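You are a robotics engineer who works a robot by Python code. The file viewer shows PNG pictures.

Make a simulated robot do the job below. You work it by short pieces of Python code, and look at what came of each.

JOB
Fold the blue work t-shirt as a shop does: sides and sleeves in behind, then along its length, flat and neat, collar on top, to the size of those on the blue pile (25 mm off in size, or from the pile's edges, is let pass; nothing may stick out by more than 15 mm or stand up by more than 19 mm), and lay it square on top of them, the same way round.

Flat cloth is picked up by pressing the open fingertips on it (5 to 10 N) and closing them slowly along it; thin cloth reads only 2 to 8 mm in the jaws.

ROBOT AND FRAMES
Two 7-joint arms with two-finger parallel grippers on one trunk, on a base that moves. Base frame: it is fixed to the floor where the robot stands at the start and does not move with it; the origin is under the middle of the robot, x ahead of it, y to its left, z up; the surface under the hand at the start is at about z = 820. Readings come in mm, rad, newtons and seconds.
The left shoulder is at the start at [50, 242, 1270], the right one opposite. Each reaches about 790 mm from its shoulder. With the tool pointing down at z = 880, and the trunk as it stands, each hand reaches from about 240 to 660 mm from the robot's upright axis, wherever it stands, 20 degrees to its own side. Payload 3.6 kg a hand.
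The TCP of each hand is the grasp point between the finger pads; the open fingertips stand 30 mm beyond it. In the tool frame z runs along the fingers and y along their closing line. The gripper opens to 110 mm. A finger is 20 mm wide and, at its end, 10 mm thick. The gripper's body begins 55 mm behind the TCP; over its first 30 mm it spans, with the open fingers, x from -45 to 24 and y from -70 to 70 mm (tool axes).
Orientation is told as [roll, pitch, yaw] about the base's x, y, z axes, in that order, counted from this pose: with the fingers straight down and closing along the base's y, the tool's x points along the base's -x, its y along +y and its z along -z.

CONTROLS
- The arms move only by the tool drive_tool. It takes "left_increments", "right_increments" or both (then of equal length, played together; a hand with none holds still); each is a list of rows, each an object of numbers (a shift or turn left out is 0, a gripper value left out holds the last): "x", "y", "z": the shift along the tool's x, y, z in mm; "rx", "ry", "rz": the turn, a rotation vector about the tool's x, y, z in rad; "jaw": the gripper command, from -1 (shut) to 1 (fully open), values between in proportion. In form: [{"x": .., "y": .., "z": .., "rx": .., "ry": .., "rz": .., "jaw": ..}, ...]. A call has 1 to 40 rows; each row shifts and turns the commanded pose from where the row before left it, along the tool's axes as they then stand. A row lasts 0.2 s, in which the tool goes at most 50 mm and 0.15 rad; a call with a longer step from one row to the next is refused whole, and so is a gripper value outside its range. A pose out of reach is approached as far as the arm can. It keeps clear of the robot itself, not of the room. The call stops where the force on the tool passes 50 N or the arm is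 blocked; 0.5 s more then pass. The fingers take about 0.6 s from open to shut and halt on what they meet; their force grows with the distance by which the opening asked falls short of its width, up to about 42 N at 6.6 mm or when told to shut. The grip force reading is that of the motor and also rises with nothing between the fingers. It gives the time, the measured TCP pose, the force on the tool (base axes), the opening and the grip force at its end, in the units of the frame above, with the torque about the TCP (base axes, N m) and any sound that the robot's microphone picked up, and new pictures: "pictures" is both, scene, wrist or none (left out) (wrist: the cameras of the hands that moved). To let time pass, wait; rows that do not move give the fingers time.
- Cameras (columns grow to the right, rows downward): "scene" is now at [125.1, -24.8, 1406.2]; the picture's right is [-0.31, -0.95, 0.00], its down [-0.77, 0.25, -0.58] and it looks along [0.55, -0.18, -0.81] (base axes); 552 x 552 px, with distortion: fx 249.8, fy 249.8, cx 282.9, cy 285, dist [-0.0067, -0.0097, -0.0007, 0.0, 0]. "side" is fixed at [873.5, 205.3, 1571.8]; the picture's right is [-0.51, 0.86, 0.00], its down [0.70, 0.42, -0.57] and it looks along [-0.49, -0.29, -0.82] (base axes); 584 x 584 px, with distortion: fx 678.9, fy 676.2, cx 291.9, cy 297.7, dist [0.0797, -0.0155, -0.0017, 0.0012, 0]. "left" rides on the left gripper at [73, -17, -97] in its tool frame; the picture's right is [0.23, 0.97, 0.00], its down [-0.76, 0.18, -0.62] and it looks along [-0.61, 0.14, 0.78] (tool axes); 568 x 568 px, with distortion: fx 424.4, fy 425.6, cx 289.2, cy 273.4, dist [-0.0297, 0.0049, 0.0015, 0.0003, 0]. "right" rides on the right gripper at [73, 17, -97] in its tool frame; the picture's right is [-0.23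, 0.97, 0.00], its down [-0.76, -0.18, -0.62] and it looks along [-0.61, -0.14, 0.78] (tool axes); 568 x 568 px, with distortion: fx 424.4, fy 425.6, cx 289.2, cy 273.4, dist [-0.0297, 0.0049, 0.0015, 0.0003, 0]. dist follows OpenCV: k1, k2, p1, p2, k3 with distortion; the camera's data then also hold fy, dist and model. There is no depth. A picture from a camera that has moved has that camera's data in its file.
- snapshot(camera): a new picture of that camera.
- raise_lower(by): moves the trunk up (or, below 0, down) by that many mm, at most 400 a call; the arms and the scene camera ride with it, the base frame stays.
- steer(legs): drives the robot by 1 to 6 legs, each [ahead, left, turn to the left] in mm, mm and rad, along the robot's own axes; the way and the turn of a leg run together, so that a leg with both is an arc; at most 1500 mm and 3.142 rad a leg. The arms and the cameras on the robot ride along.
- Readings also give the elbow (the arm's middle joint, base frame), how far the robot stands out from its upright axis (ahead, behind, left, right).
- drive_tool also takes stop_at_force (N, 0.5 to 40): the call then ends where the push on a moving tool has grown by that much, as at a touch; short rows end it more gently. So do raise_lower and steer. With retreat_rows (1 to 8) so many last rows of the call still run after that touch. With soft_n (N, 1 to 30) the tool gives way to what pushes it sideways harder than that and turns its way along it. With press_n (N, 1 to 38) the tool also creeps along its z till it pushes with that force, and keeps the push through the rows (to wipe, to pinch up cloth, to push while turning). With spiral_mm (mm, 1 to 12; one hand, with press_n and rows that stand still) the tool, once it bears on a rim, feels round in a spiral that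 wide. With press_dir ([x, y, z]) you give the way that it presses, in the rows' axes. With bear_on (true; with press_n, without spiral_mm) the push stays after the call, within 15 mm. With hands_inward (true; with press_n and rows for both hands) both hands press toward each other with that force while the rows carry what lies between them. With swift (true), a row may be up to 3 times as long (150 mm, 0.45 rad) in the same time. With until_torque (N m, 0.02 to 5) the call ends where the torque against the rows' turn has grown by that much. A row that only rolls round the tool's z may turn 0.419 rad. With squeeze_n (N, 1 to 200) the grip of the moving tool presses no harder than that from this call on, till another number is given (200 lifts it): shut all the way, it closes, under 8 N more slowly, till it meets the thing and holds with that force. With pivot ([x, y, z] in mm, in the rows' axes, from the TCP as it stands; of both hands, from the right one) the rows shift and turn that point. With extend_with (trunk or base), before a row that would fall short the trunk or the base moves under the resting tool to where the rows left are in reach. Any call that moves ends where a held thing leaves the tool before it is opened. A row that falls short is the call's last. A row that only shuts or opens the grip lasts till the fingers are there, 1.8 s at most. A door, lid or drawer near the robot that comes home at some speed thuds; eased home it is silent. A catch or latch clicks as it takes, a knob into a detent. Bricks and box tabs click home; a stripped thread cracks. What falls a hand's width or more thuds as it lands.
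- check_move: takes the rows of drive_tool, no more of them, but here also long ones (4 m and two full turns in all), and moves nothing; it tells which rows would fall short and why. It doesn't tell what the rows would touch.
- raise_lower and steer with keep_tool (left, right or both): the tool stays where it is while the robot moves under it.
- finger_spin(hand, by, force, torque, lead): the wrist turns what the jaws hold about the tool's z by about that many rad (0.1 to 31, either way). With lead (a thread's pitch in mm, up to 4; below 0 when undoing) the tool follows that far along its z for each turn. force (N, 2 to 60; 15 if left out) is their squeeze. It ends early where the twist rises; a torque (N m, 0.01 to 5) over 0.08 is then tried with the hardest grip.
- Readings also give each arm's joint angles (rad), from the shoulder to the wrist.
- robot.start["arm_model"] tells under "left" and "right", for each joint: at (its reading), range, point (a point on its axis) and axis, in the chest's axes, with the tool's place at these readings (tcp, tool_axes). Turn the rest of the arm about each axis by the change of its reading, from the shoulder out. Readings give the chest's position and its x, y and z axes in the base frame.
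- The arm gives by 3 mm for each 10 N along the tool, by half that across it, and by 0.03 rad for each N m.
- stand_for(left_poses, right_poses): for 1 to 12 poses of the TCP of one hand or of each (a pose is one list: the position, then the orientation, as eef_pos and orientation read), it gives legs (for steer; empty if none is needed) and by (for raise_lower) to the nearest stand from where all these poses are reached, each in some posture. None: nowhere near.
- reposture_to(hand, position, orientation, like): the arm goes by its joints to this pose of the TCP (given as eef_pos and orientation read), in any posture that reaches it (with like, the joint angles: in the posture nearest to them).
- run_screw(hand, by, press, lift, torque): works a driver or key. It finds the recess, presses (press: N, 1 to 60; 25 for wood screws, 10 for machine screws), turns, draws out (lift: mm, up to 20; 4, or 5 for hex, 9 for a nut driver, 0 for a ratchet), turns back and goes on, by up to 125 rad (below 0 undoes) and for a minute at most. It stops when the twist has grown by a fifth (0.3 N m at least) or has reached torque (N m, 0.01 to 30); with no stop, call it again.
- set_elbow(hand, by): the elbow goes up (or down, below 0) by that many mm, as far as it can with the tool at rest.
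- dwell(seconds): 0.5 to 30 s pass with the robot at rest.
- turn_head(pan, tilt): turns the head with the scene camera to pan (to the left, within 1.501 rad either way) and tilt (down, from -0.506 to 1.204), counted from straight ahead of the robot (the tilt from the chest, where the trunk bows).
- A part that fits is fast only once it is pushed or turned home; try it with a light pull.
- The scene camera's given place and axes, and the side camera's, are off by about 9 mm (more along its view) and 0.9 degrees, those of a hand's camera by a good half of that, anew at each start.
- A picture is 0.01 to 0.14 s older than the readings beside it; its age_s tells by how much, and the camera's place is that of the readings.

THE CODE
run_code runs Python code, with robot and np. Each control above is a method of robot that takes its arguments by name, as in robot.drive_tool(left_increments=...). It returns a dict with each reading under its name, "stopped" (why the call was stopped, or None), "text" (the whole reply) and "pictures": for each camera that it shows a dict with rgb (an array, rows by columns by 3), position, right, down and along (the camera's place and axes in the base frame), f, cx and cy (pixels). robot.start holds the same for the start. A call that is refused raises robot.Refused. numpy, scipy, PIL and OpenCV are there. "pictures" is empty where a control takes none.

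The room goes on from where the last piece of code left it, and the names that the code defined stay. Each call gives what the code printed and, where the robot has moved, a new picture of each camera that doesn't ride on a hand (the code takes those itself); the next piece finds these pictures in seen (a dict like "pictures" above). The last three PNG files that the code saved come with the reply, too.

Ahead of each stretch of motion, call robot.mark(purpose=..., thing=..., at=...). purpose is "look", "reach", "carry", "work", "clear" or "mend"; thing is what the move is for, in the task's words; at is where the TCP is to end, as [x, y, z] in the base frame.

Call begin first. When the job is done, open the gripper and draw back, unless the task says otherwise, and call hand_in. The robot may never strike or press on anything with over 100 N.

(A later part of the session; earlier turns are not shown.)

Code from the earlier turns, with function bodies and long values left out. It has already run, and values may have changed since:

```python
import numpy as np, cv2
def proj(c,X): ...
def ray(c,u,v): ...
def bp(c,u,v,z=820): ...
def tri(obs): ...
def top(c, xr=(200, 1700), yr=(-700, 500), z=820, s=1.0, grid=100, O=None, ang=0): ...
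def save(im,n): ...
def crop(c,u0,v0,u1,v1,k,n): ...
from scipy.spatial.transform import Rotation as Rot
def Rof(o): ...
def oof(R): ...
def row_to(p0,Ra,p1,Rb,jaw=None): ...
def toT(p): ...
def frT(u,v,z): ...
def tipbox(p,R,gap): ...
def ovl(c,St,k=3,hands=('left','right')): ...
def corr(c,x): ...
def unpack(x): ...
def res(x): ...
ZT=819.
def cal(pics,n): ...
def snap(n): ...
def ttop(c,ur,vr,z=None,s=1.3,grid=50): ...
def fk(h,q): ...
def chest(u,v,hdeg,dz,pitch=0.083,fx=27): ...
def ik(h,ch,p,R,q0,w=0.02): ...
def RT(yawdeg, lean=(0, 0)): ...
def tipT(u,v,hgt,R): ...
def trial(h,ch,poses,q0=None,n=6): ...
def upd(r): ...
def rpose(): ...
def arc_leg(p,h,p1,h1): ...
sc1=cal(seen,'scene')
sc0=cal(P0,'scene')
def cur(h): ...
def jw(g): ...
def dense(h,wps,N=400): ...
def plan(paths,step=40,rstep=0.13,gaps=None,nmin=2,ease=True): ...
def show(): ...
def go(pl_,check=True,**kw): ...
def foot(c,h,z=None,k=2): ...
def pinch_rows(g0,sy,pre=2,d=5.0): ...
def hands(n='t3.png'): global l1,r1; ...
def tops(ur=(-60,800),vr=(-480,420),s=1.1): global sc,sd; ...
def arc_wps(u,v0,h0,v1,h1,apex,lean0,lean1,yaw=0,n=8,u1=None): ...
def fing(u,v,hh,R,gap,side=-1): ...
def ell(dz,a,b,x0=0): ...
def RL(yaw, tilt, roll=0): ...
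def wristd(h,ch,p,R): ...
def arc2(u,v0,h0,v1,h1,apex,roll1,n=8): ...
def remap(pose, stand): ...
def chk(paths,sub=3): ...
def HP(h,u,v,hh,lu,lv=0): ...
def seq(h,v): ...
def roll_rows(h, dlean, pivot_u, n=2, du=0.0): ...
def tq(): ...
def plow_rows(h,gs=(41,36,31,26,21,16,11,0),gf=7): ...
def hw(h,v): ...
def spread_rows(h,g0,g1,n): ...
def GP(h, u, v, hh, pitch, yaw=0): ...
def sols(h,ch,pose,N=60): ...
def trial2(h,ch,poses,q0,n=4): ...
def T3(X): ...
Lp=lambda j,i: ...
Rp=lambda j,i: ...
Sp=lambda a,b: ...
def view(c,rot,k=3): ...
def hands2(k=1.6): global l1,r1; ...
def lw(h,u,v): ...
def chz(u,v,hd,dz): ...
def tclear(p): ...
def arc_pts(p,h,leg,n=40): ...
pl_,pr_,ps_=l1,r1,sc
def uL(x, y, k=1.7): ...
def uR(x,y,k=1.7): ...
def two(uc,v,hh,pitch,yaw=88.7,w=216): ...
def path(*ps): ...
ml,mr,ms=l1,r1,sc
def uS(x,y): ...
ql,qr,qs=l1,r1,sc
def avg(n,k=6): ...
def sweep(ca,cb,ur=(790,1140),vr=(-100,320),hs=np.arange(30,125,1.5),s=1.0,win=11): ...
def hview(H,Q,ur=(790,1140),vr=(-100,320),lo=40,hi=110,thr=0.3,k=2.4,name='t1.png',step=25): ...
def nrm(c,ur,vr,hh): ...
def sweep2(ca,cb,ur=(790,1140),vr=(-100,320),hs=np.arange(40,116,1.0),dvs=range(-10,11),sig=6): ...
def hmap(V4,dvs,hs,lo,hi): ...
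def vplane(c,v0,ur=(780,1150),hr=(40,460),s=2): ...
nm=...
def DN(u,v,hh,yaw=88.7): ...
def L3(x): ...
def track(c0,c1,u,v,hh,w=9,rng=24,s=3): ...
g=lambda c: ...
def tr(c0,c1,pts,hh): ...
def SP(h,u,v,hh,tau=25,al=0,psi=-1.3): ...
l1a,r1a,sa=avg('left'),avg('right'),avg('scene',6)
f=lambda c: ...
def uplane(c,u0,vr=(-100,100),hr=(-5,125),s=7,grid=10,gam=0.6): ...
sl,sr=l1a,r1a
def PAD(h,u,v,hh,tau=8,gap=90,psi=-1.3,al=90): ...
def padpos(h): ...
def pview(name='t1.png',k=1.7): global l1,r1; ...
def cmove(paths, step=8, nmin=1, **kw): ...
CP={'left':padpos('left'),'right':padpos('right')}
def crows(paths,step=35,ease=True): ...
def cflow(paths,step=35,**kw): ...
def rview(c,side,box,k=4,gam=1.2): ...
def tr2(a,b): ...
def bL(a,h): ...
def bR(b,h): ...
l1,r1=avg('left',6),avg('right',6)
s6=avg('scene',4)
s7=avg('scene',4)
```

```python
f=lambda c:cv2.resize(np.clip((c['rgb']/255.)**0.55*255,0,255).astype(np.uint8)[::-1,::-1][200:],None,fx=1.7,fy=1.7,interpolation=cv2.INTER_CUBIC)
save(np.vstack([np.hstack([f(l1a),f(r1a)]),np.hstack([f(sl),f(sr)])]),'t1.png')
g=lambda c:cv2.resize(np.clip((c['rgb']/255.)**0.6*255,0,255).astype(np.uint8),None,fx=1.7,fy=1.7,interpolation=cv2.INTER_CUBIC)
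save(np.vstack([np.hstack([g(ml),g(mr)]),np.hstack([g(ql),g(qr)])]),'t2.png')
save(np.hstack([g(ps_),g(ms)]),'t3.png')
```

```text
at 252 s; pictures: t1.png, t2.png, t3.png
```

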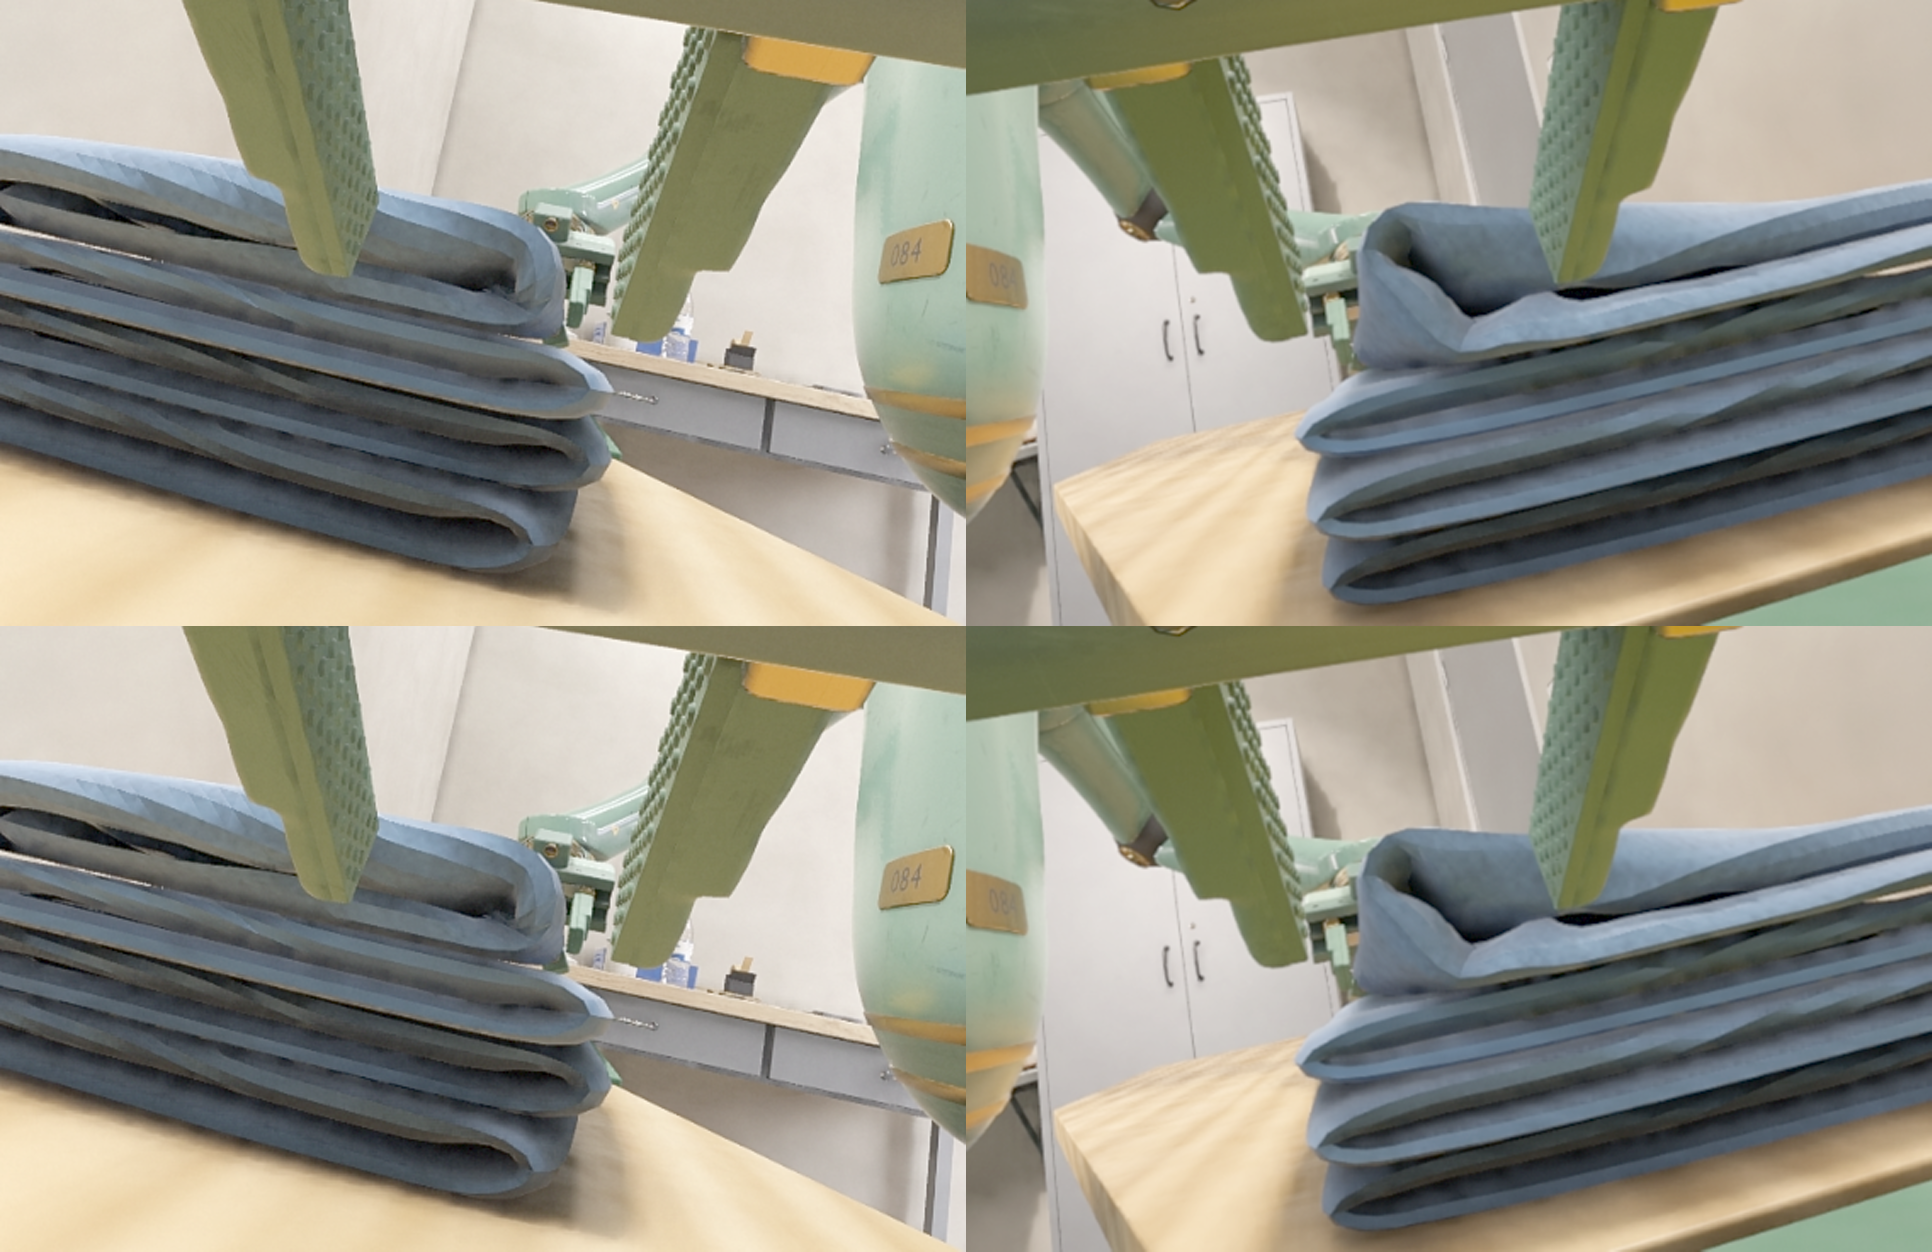

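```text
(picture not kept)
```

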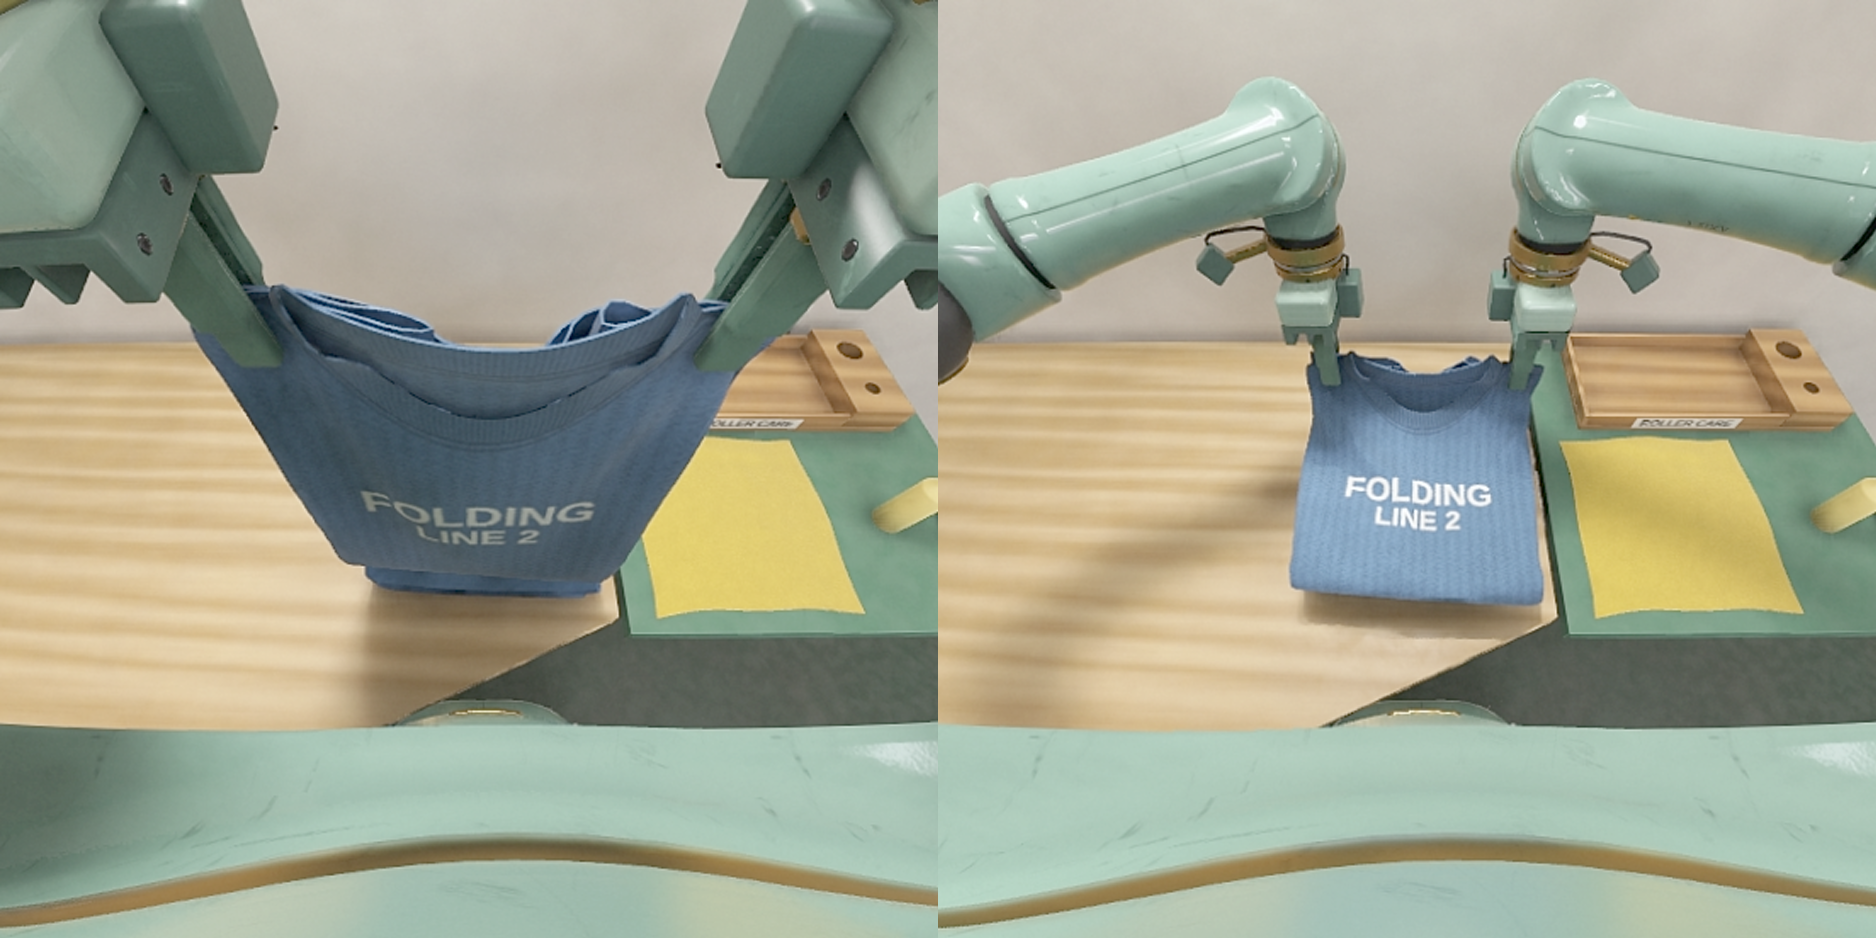

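```python
A=[ttop(x,(560,860),(-300,300),z=ZT+3,s=1.5) for x in (globals()['c'],sc1,sc0)]
save(np.vstack(A),'t1.png')
for n,a,b in [('pile L tip',(857,385),(280,612)),('pile R tip',(697,632),(123,371))]:
    X,e=tri([(ml,a[0]/1.7,a[1]/1.7),(mr,b[0]/1.7,b[1]/1.7)]); print(n,T3(X),e)
save(np.vstack([uplane(l1a,825,(-100,60),(-5,125),s=6),uplane(r1a,1103,(-100,60),(-5,125),s=6)]),'t2.png')
```

```text
pile L tip [898.  294.8  33. ] [array([0., 0.]), array([ 0., -0.])]
pile R tip [1045.4  290.3   37.6] [array([1.1, 0.8]), array([ 1.6, -0.8])]
at 252 s; pictures: t1.png, t2.png
```

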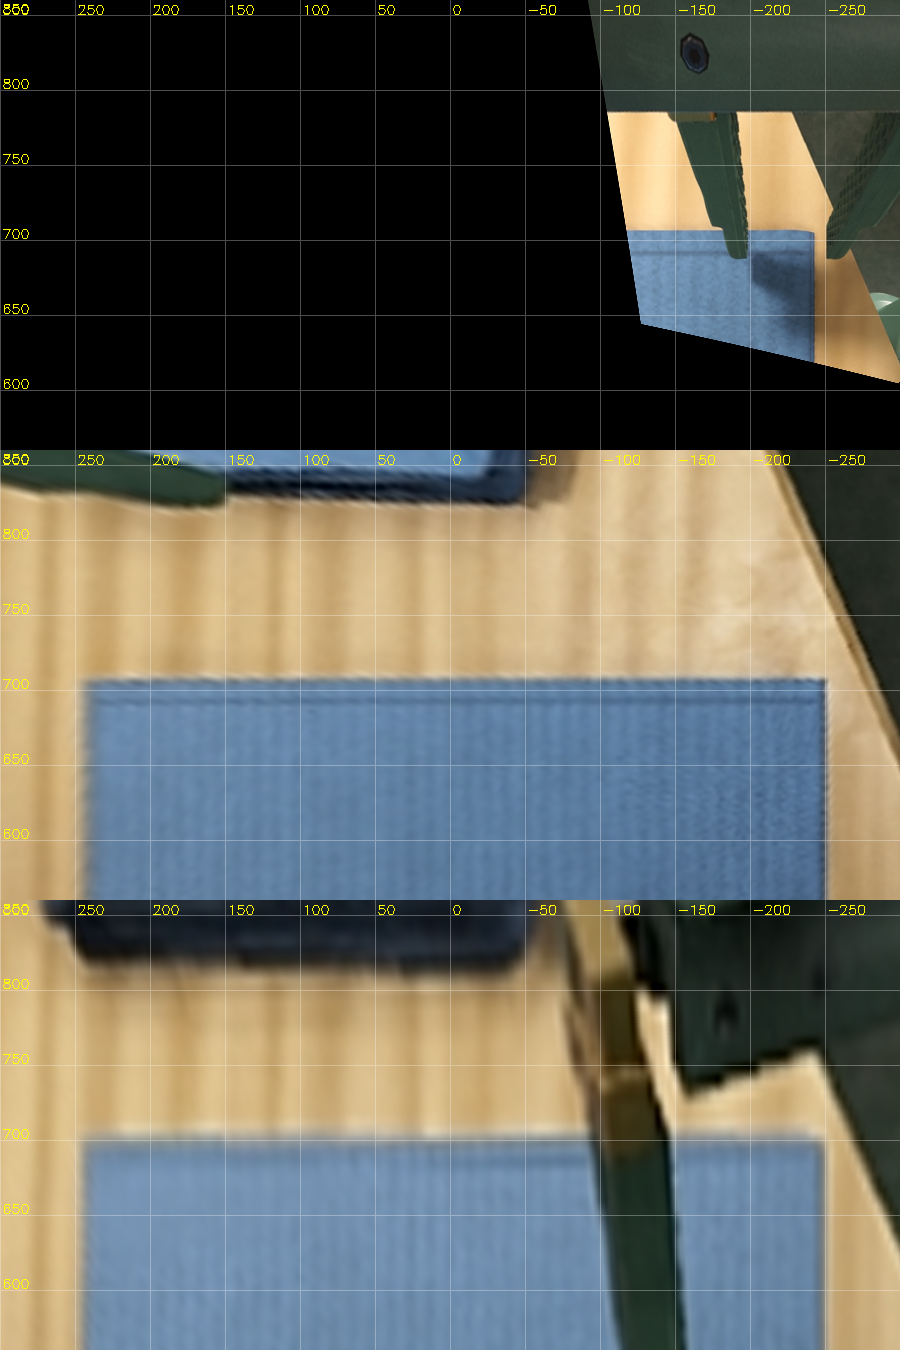

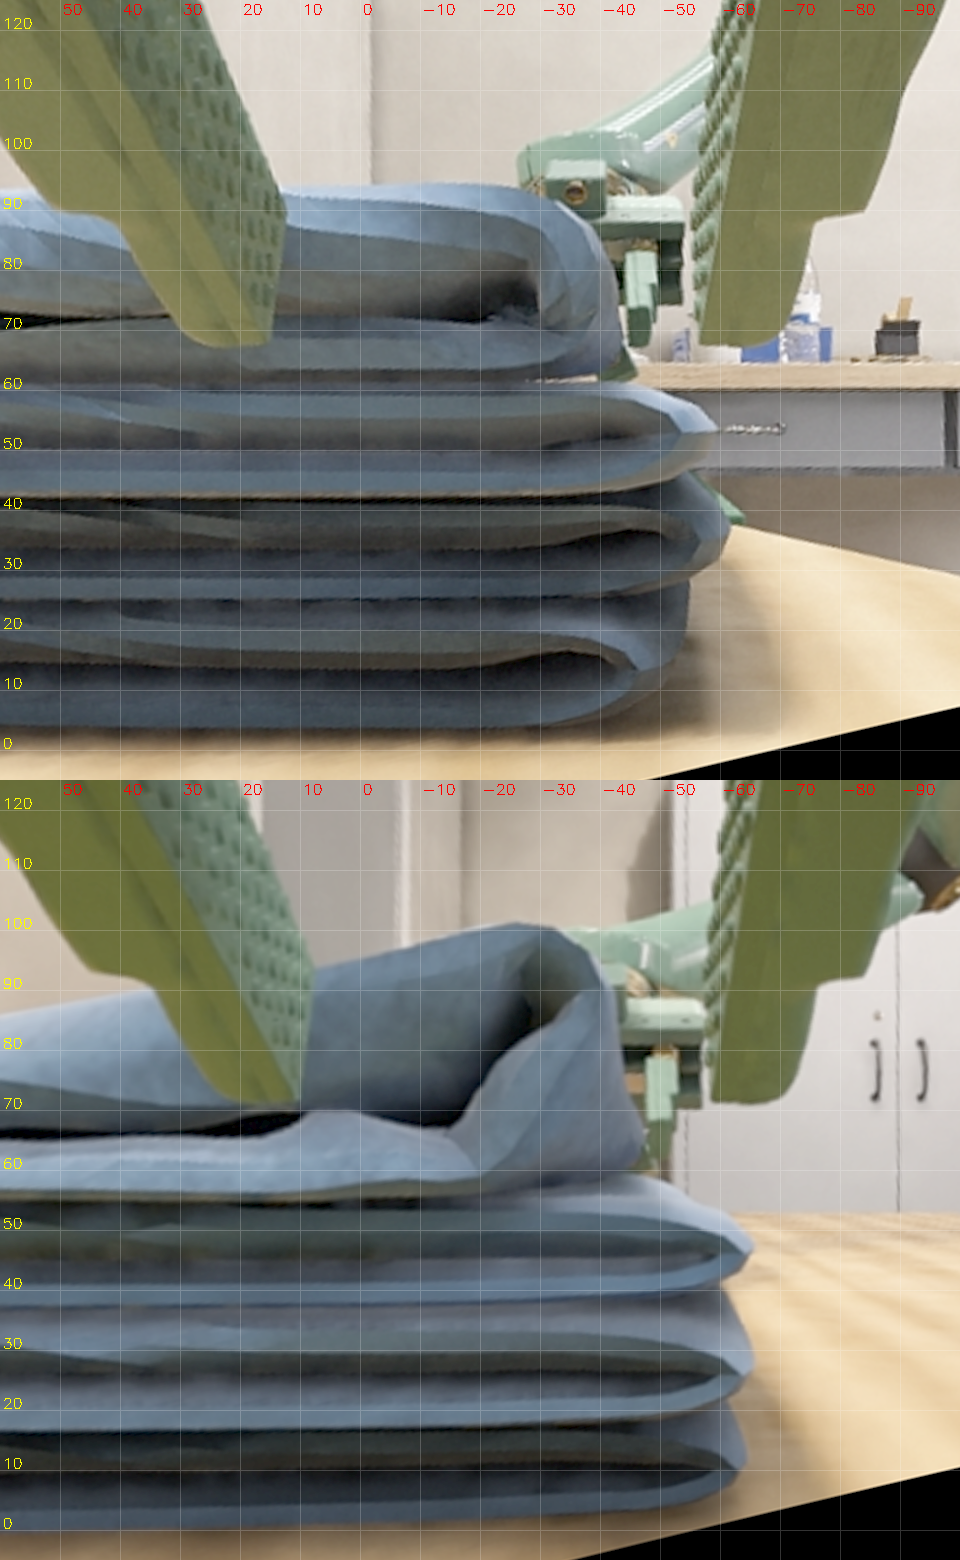

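```python
robot.mark(purpose='look',thing='length fold of the blue work t-shirt from the sides',at=[float(x) for x in frT(780,-45,ZT+85)])
cflow(dict(left=[(848,226,90),(800,160,92),(795,-42,28)],right=[(1082,229,86),(1126,160,90),(1132,-48,28)]),step=38)
l1,r1=avg('left',6),avg('right',6)
save(rview(l1,'left',(170,150,568,450),4,gam=0.7),'t1.png'); save(rview(r1,'right',(0,150,398,450),4,gam=0.7),'t2.png')
s8=avg('scene',4); save(ttop(s8,(760,1170),(-130,350),z=ZT+72,s=1.9),'t3.png')
```

```text
left tip [802.7 -43.7] h 82.0 F [-2.0, -0.5, 0.7] gap 90.5 grip 0.1 q [-0.12  0.67 -0.12  1.83  2.53 -1.59  0.4 ] elb [ 532. -320.] 983.9
right tip [1123.3  -49.4] h 80.6 F [-0.8, -1.3, -1.4] gap 89.8 grip 0.0 q [-0.2   0.71 -0.12  1.88  2.52 -1.47  0.32] elb [1407. -329.] 994.9
stopped None t 254.9
["left joints allow a turn about the tool's z of: [4.363, -2.967]", "right joints allow a turn about the tool's z of: [3.142, -4.363]"]
pad [array([794.8, -43.2,  27.3]), array([1130.8,  -49.8,   26.2])]
at 255 s; pictures: scene, side, t1.png, t2.png, t3.png
```

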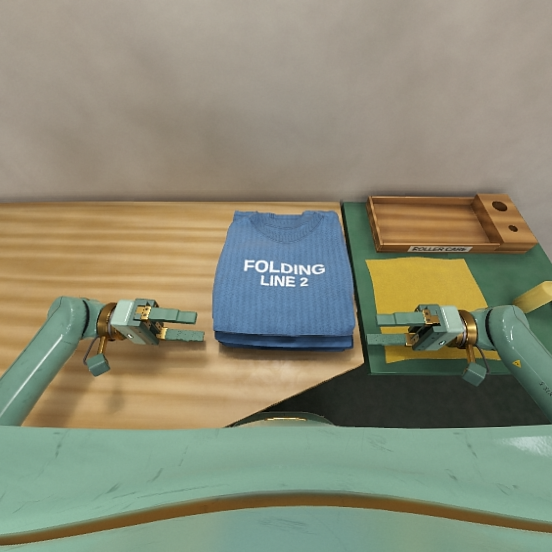

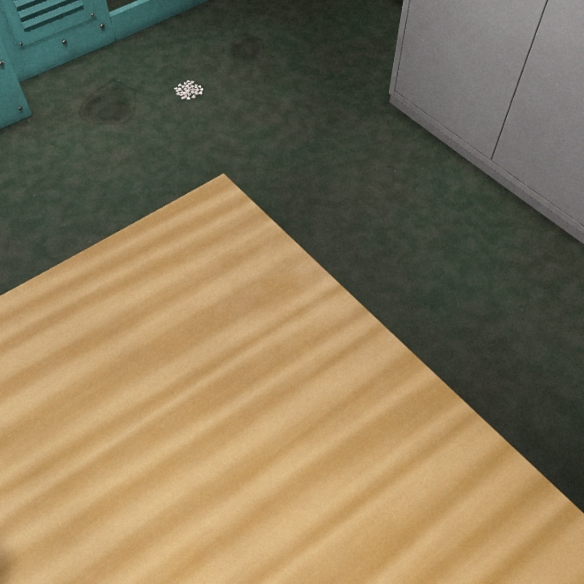

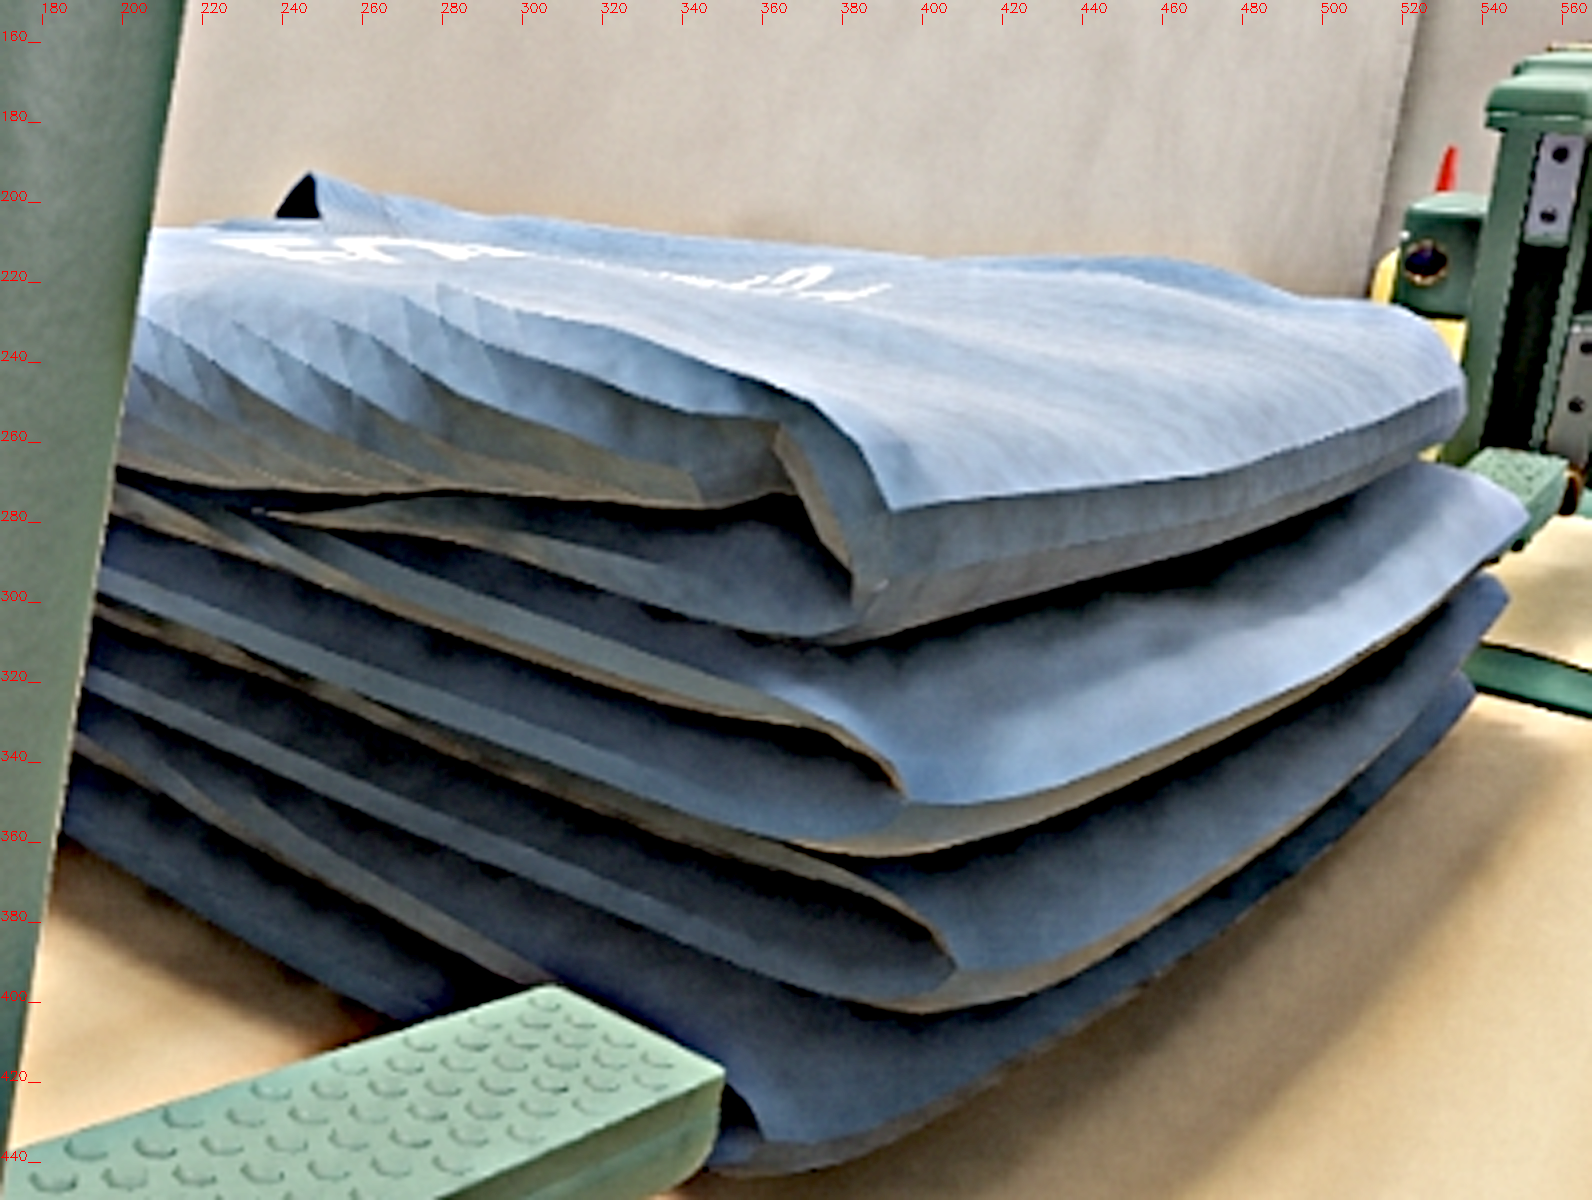

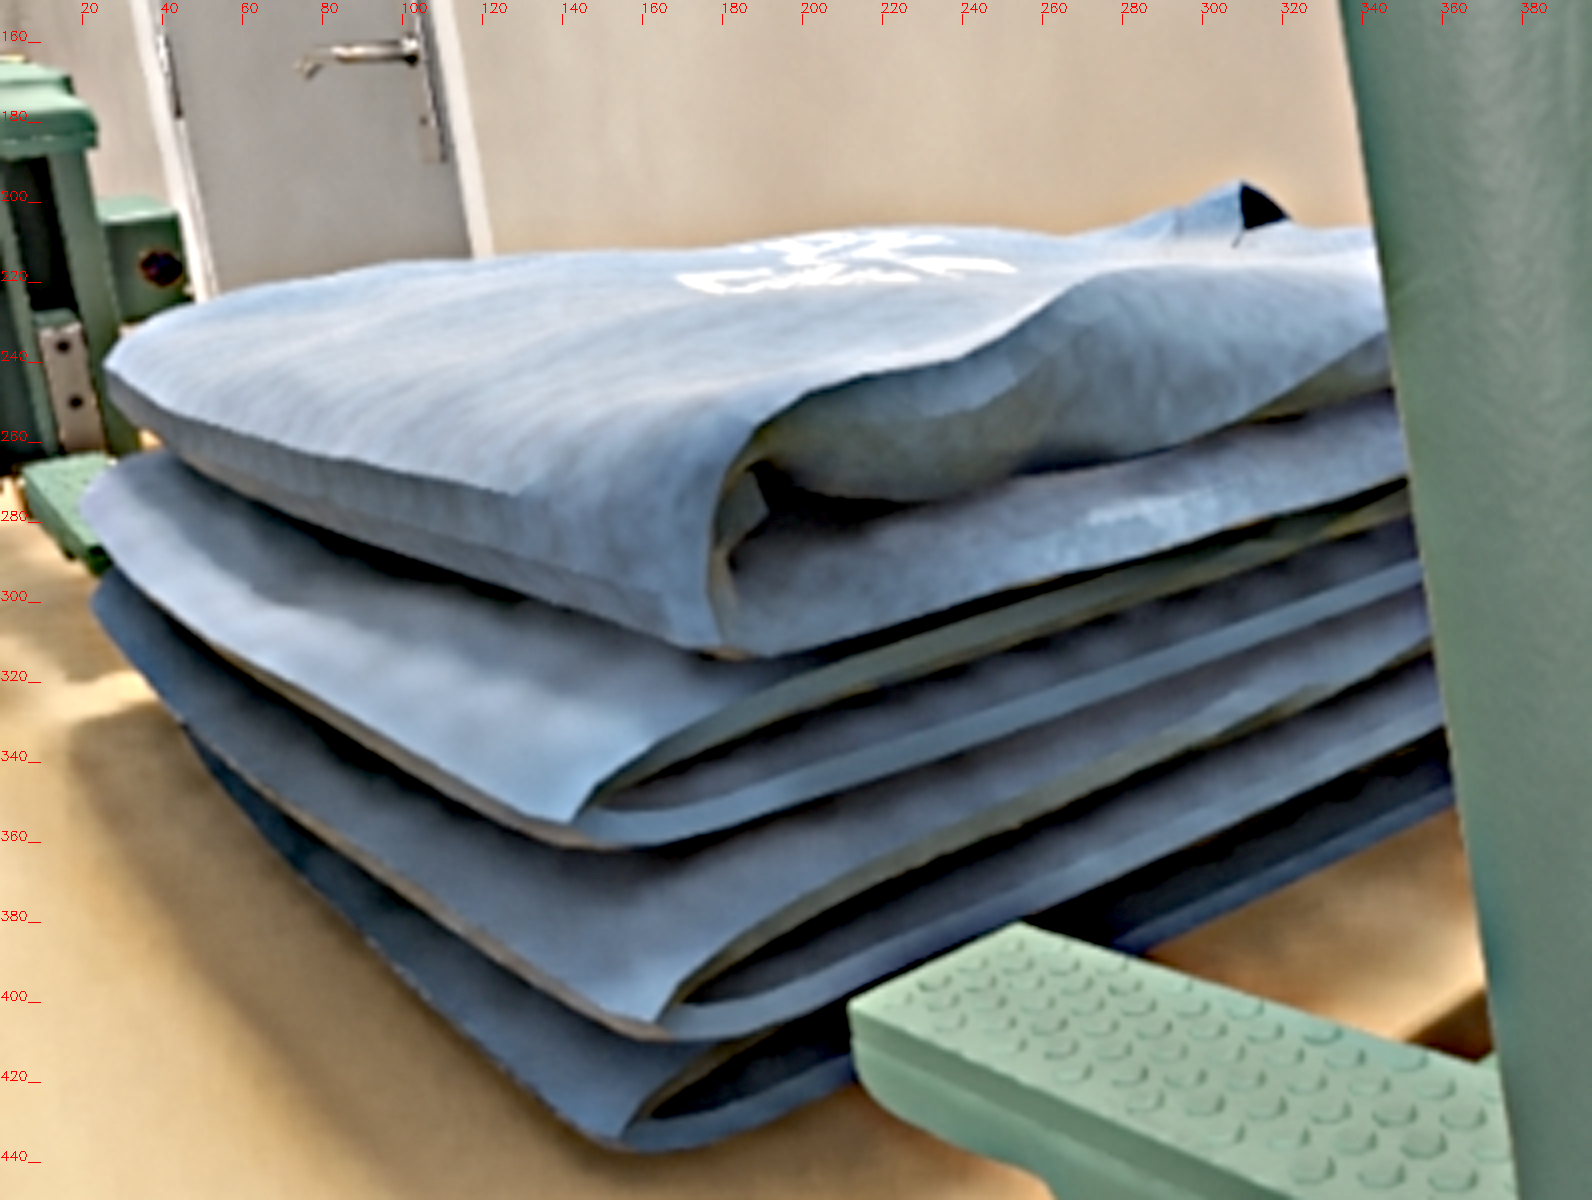

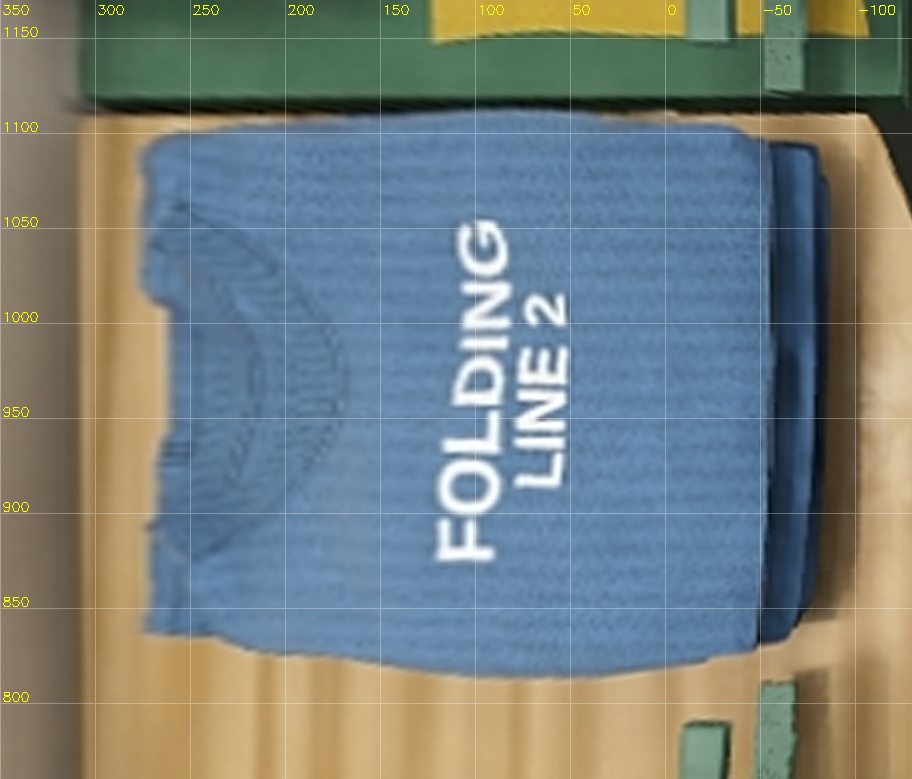

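```python
def slerp(Ra,Rb,a): return Ra@Rot.from_rotvec(a*Rot.from_matrix(Ra.T@Rb).as_rotvec()).as_matrix()
G=dict(left=GP('left',853,228,104,3,88.7),right=GP('right',1078,232,104,3,88.7))
W={}
for h,u0 in (('left',770),('right',1158)):
    R0=cur(h)[1]; R1=G[h][1]; u1=853 if h=='left' else 1078
    W[h]=[(frT(u0,-20,ZT+165),slerp(R0,R1,0.2)),(frT(0.45*u0+0.55*u1,110,ZT+190),slerp(R0,R1,0.7)),(G[h][0]+[0,0,25],R1),G[h]]
pl1=plan(W,step=40,gaps=dict(left=44,right=44)); print(len(pl1['left_increments']))
for pit,vv in ((0,262),(3,270),(6,280),(9,285),(12,295)):
    W2={h:W[h]+[GP(h,853 if h=='left' else 1078,vv,78,pit,88.7)] for h in W}
    print(pit,vv,robot.check_move(**plan(W2,step=45))['text'][:300])
# lowest finger point on the way
for h in W:
    pp_,RR_=dense(h,W[h]); lows=[]
    for p,R in zip(pp_[::25],RR_[::25]):
        tips=[T3(p+30*R[:,2]+s*55*R[:,1]) for s in(-1,1)]; lows.append(min(tips,key=lambda x:x[2]).round())
    print(h,[tuple(int(y) for y in x) for x in lows])
```

```text
31
Traceback (most recent call last):
  File "code139", line 10, in <module>
    print(pit,vv,robot.check_move(**plan(W2,step=45))['text'][:300])
                 ~~~~~~~~~~~~~~~~^^^^^^^^^^^^^^^^^^^^
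Refused: the rows must be a list of 1 to 40 entries
at 255 s; pictures: none, as the robot has not moved
```

```python
for pit,vv in ((0,262),(3,270),(6,280),(9,285),(12,295)):
    W2={h:W[h]+[GP(h,853 if h=='left' else 1078,vv,78,pit,88.7)] for h in W}
    print(pit,vv,robot.check_move(**plan(W2,step=60,rstep=0.2))['text'][:300])
for h in W:
    pp_,RR_=dense(h,W[h]); lows=[]
    for p,R in zip(pp_[::25],RR_[::25]):
        tips=[T3(p+30*R[:,2]+s*55*R[:,1]) for s in(-1,1)]; lows.append(min(tips,key=lambda x:x[2]).round())
    print(h,[tuple(int(y) for y in x) for x in lows])
print(G['left'][1].T@(frT(0,1,0)-frT(0,0,0)), T3(G['left'][0]), T3(G['left'][0]+30*G['left'][1][:,2]))
```

```text
0 262 left hand would fall short: row 4, 5, 6, 7, 8, 9, 10, 11, 12, 13, 14, 15, 17, 18, 19, 20, 21, 22, 23, 24, 25, 26, 27, 28, 29, 30 (row 4: joint 5 at its end (1 is at the shoulder); short by 4.0 mm and 0.07 rad; the last pose is in reach with the trunk moved by 100.0 mm; with extend_with the robot loo
3 270 left hand would fall short: row 4, 5, 6, 7, 8, 9, 10, 11, 12, 13, 14, 15, 17, 18, 19, 20, 21, 22, 23, 24, 25, 26, 27, 28, 29, 30 (row 4: joint 5 at its end (1 is at the shoulder); short by 4.0 mm and 0.07 rad; the last pose is in reach with the trunk moved by 100.0 mm; with extend_with the robot loo
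6 280 left hand would fall short: row 4, 5, 6, 7, 8, 9, 10, 11, 12, 13, 14, 15, 17, 18, 19, 20, 21, 22, 23, 24, 25, 26, 27, 28, 29, 30 (row 4: joint 5 at its end (1 is at the shoulder); short by 4.0 mm and 0.07 rad; the last pose is in reach with the trunk moved by -50.0 mm; with extend_with the robot loo
9 285 left hand would fall short: row 4, 5, 6, 7, 8, 9, 10, 11, 12, 13, 14, 17, 18, 19, 20, 21, 22, 23, 24, 25, 26, 27, 28, 29, 30 (row 4: joint 5 at its end (1 is at the shoulder); short by 4.0 mm and 0.07 rad; the last pose is in reach with the trunk moved by -50.0 mm; with extend_with the robot looks f
12 295 left hand would fall short: row 4, 5, 6, 7, 8, 9, 10, 11, 12, 13, 14, 15, 17, 18, 19, 20, 21, 22, 23, 24, 25, 26, 27, 28, 29, 30 (row 4: joint 5 at its end (1 is at the shoulder); short by 4.0 mm and 0.087 rad; the last pose is in reach with the trunk moved by -50.0 mm; with extend_with the robot lo
left [(782, -89, 44), (771, -77, 60), (767, -57, 75), (770, -33, 90), (779, -10, 104), (778, 18, 114), (786, 62, 126), (798, 110, 136), (811, 153, 144), (823, 193, 145), (836, 235, 141), (848, 269, 136), (852, 173, 126), (852, 173, 119), (852, 173, 113), (852, 173, 107)]
right [(1146, 11, 97), (1160, 16, 110), (1176, 20, 125), (1191, 23, 142), (1102, -16, 137), (1100, -6, 140), (1094, 17, 144), (1088, 46, 147), (1086, 72, 149), (1081, 104, 146), (1076, 139, 139), (1074, 167, 132), (1077, 177, 126), (1077, 177, 119), (1077, 177, 113), (1077, 177, 107)]
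[0.023 0.998 0.052] [853.  226.4 134. ] [853. 228. 104.]
at 255 s; pictures: scene, side
```

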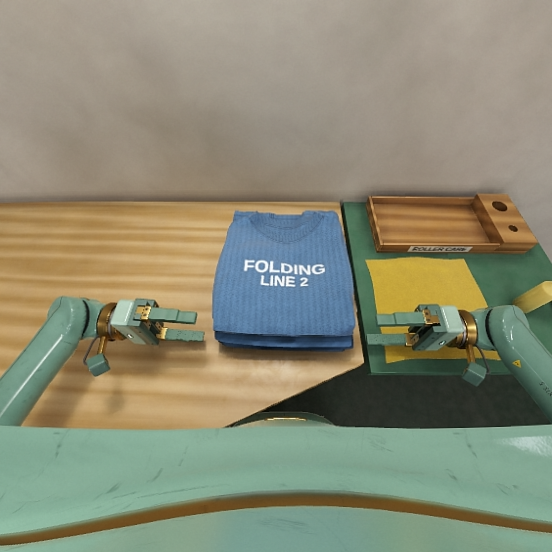

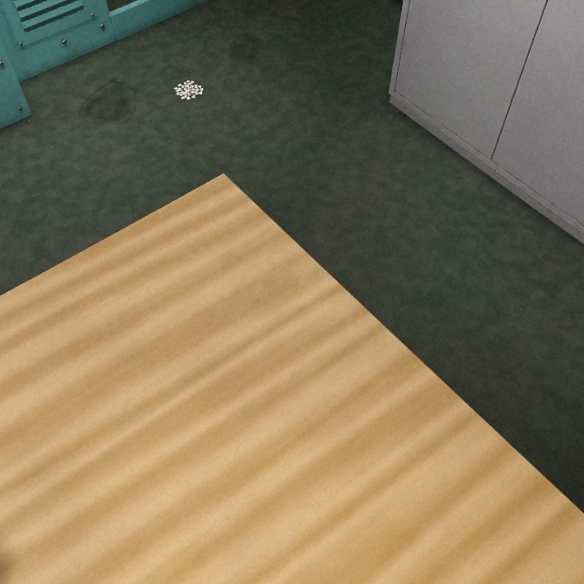

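```python
import types
used=set()
for k,v in list(globals().items()):
    if isinstance(v,types.FunctionType):
        def nm(co):
            s=set(co.co_names)
            for x in co.co_consts:
                if isinstance(x,types.CodeType): s|=nm(x)
            return s
        for x in nm(v.__code__):
            if x in globals() and not isinstance(globals()[x],(types.FunctionType,types.ModuleType,type)): used.add((x))
print(sorted(used))
```

```text
['AM', 'ANG', 'CC', 'CP', 'O', 'R0', 'ST', 'U', 'V', 'ZT', 'cR', 'cams', 'cn_', 'cp', 'fo', 'l1', 'names', 'obs', 'pl', 'r1', 'rng', 'robot', 's1', 's2', 'sc', 'sd', 'th', 'tp', 'x']
at 255 s; pictures: none, as the robot has not moved
```

```python
R0=np.diag([-1.,1.,-1.])
print([padpos(h) for h in CP])
G=dict(left=GP('left',853,228,104,3,88.7),right=GP('right',1078,232,104,3,88.7))
WW={}
for h,ua in (('left',770),('right',1158)):
    Ra=cur(h)[1]; Rb=G[h][1]; ub=853 if h=='left' else 1078
    WW[h]=[(frT(ua,-20,ZT+160),slerp(Ra,Rb,0.2)),(frT(0.45*ua+0.55*ub,110,ZT+185),slerp(Ra,Rb,0.7)),(G[h][0]+[0,0,25],Rb),G[h]]
pl1=plan(WW,step=40,gaps=dict(left=44,right=44)); print(len(pl1['left_increments']))
for pit,vv in ((0,262),(3,270),(6,280),(9,285),(12,295)):
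    W2={h:WW[h]+[GP(h,853 if h=='left' else 1078,vv,78,pit,88.7)] for h in WW}
    print(pit,vv,robot.check_move(**plan(W2,step=45,rstep=0.14))['text'][:300])
for h in WW:
    pp_,RR_=dense(h,WW[h]); lows=[]
    for p,R in zip(pp_[::25],RR_[::25]):
        tips=[T3(p+30*R[:,2]+s*55*R[:,1]) for s in(-1,1)]; lows.append(min(tips,key=lambda x:x[2]).round())
    print(h,[tuple(int(y) for y in x) for x in lows])
```

```text
[array([794.8, -43.2,  27.3]), array([1130.8,  -49.8,   26.2])]
19
0 262 every row is in reach
3 270 every row is in reach
6 280 every row is in reach
9 285 every row is in reach
12 295 every row is in reach
left [(795, -43, 28), (791, -39, 50), (787, -32, 70), (783, -22, 87), (779, -10, 99), (778, 18, 109), (786, 62, 120), (798, 110, 131), (811, 153, 140), (823, 193, 141), (836, 235, 138), (848, 269, 135), (852, 173, 126), (852, 173, 120), (852, 173, 113), (852, 173, 107)]
right [(1131, -50, 26), (1138, -44, 49), (1144, -35, 70), (1147, -23, 87), (1149, -10, 99), (1149, 19, 109), (1142, 61, 120), (1132, 109, 131), (1121, 153, 139), (1109, 194, 141), (1096, 237, 138), (1085, 272, 135), (1077, 177, 126), (1077, 177, 120), (1077, 177, 113), (1077, 177, 107)]
at 255 s; pictures: scene, side
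```

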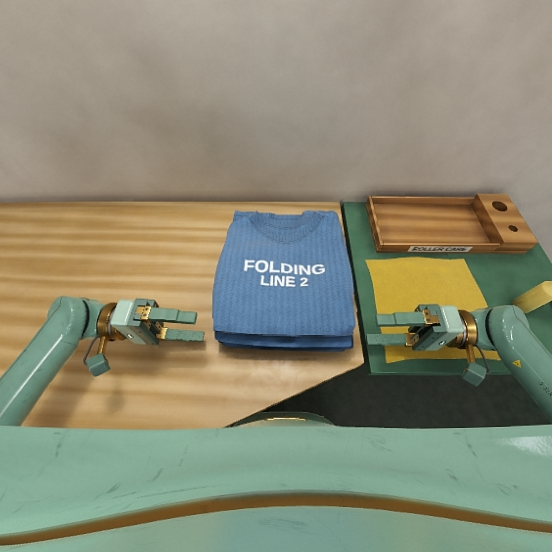

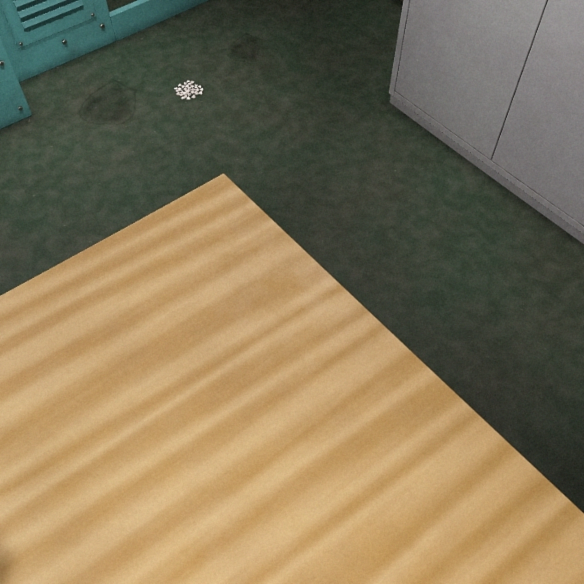

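```python
robot.mark(purpose='reach',thing='shoulder corners of the blue work t-shirt',at=[float(x) for x in G['left'][0]])
go(pl1)
hands2(1.7)
s9=avg('scene',4)
l1,r1=avg('left',5),avg('right',5)
def enh(im,k=2.0,sg=20):
    im=im.astype(np.float32); g_=cv2.GaussianBlur(im,(0,0),sg); return np.clip((np.clip(g_+k*(im-g_),0,255)/255)**0.8*255,0,255).astype(np.uint8)
save(enh(np.hstack([ttop(l1,(810,990),(170,310),z=ZT+73,s=5,grid=10),ttop(r1,(940,1120),(170,310),z=ZT+73,s=5,grid=10)])),'t1.png')
```

```text
left tip [854.7 227.6] h 102.6 F [-0.5, 0.1, -0.2] gap 44.4 grip 0.1 q [ 1.12  0.16 -0.83  1.18  1.58 -2.28 -0.1 ] elb [692. -16.] 1082.2
right tip [1078.2  232.3] h 104.1 F [0.2, -0.1, -0.5] gap 43.4 grip 0.1 q [ 1.12  0.18 -0.82  1.2   1.58 -2.29 -0.04] elb [1240.  -12.] 1082.1
stopped None t 259.1
["left joints allow a turn about the tool's z of: [2.793, -2.967]", "right joints allow a turn about the tool's z of: [2.967, -2.967]"]
at 259 s; pictures: scene, side, t3.png, t1.png
```

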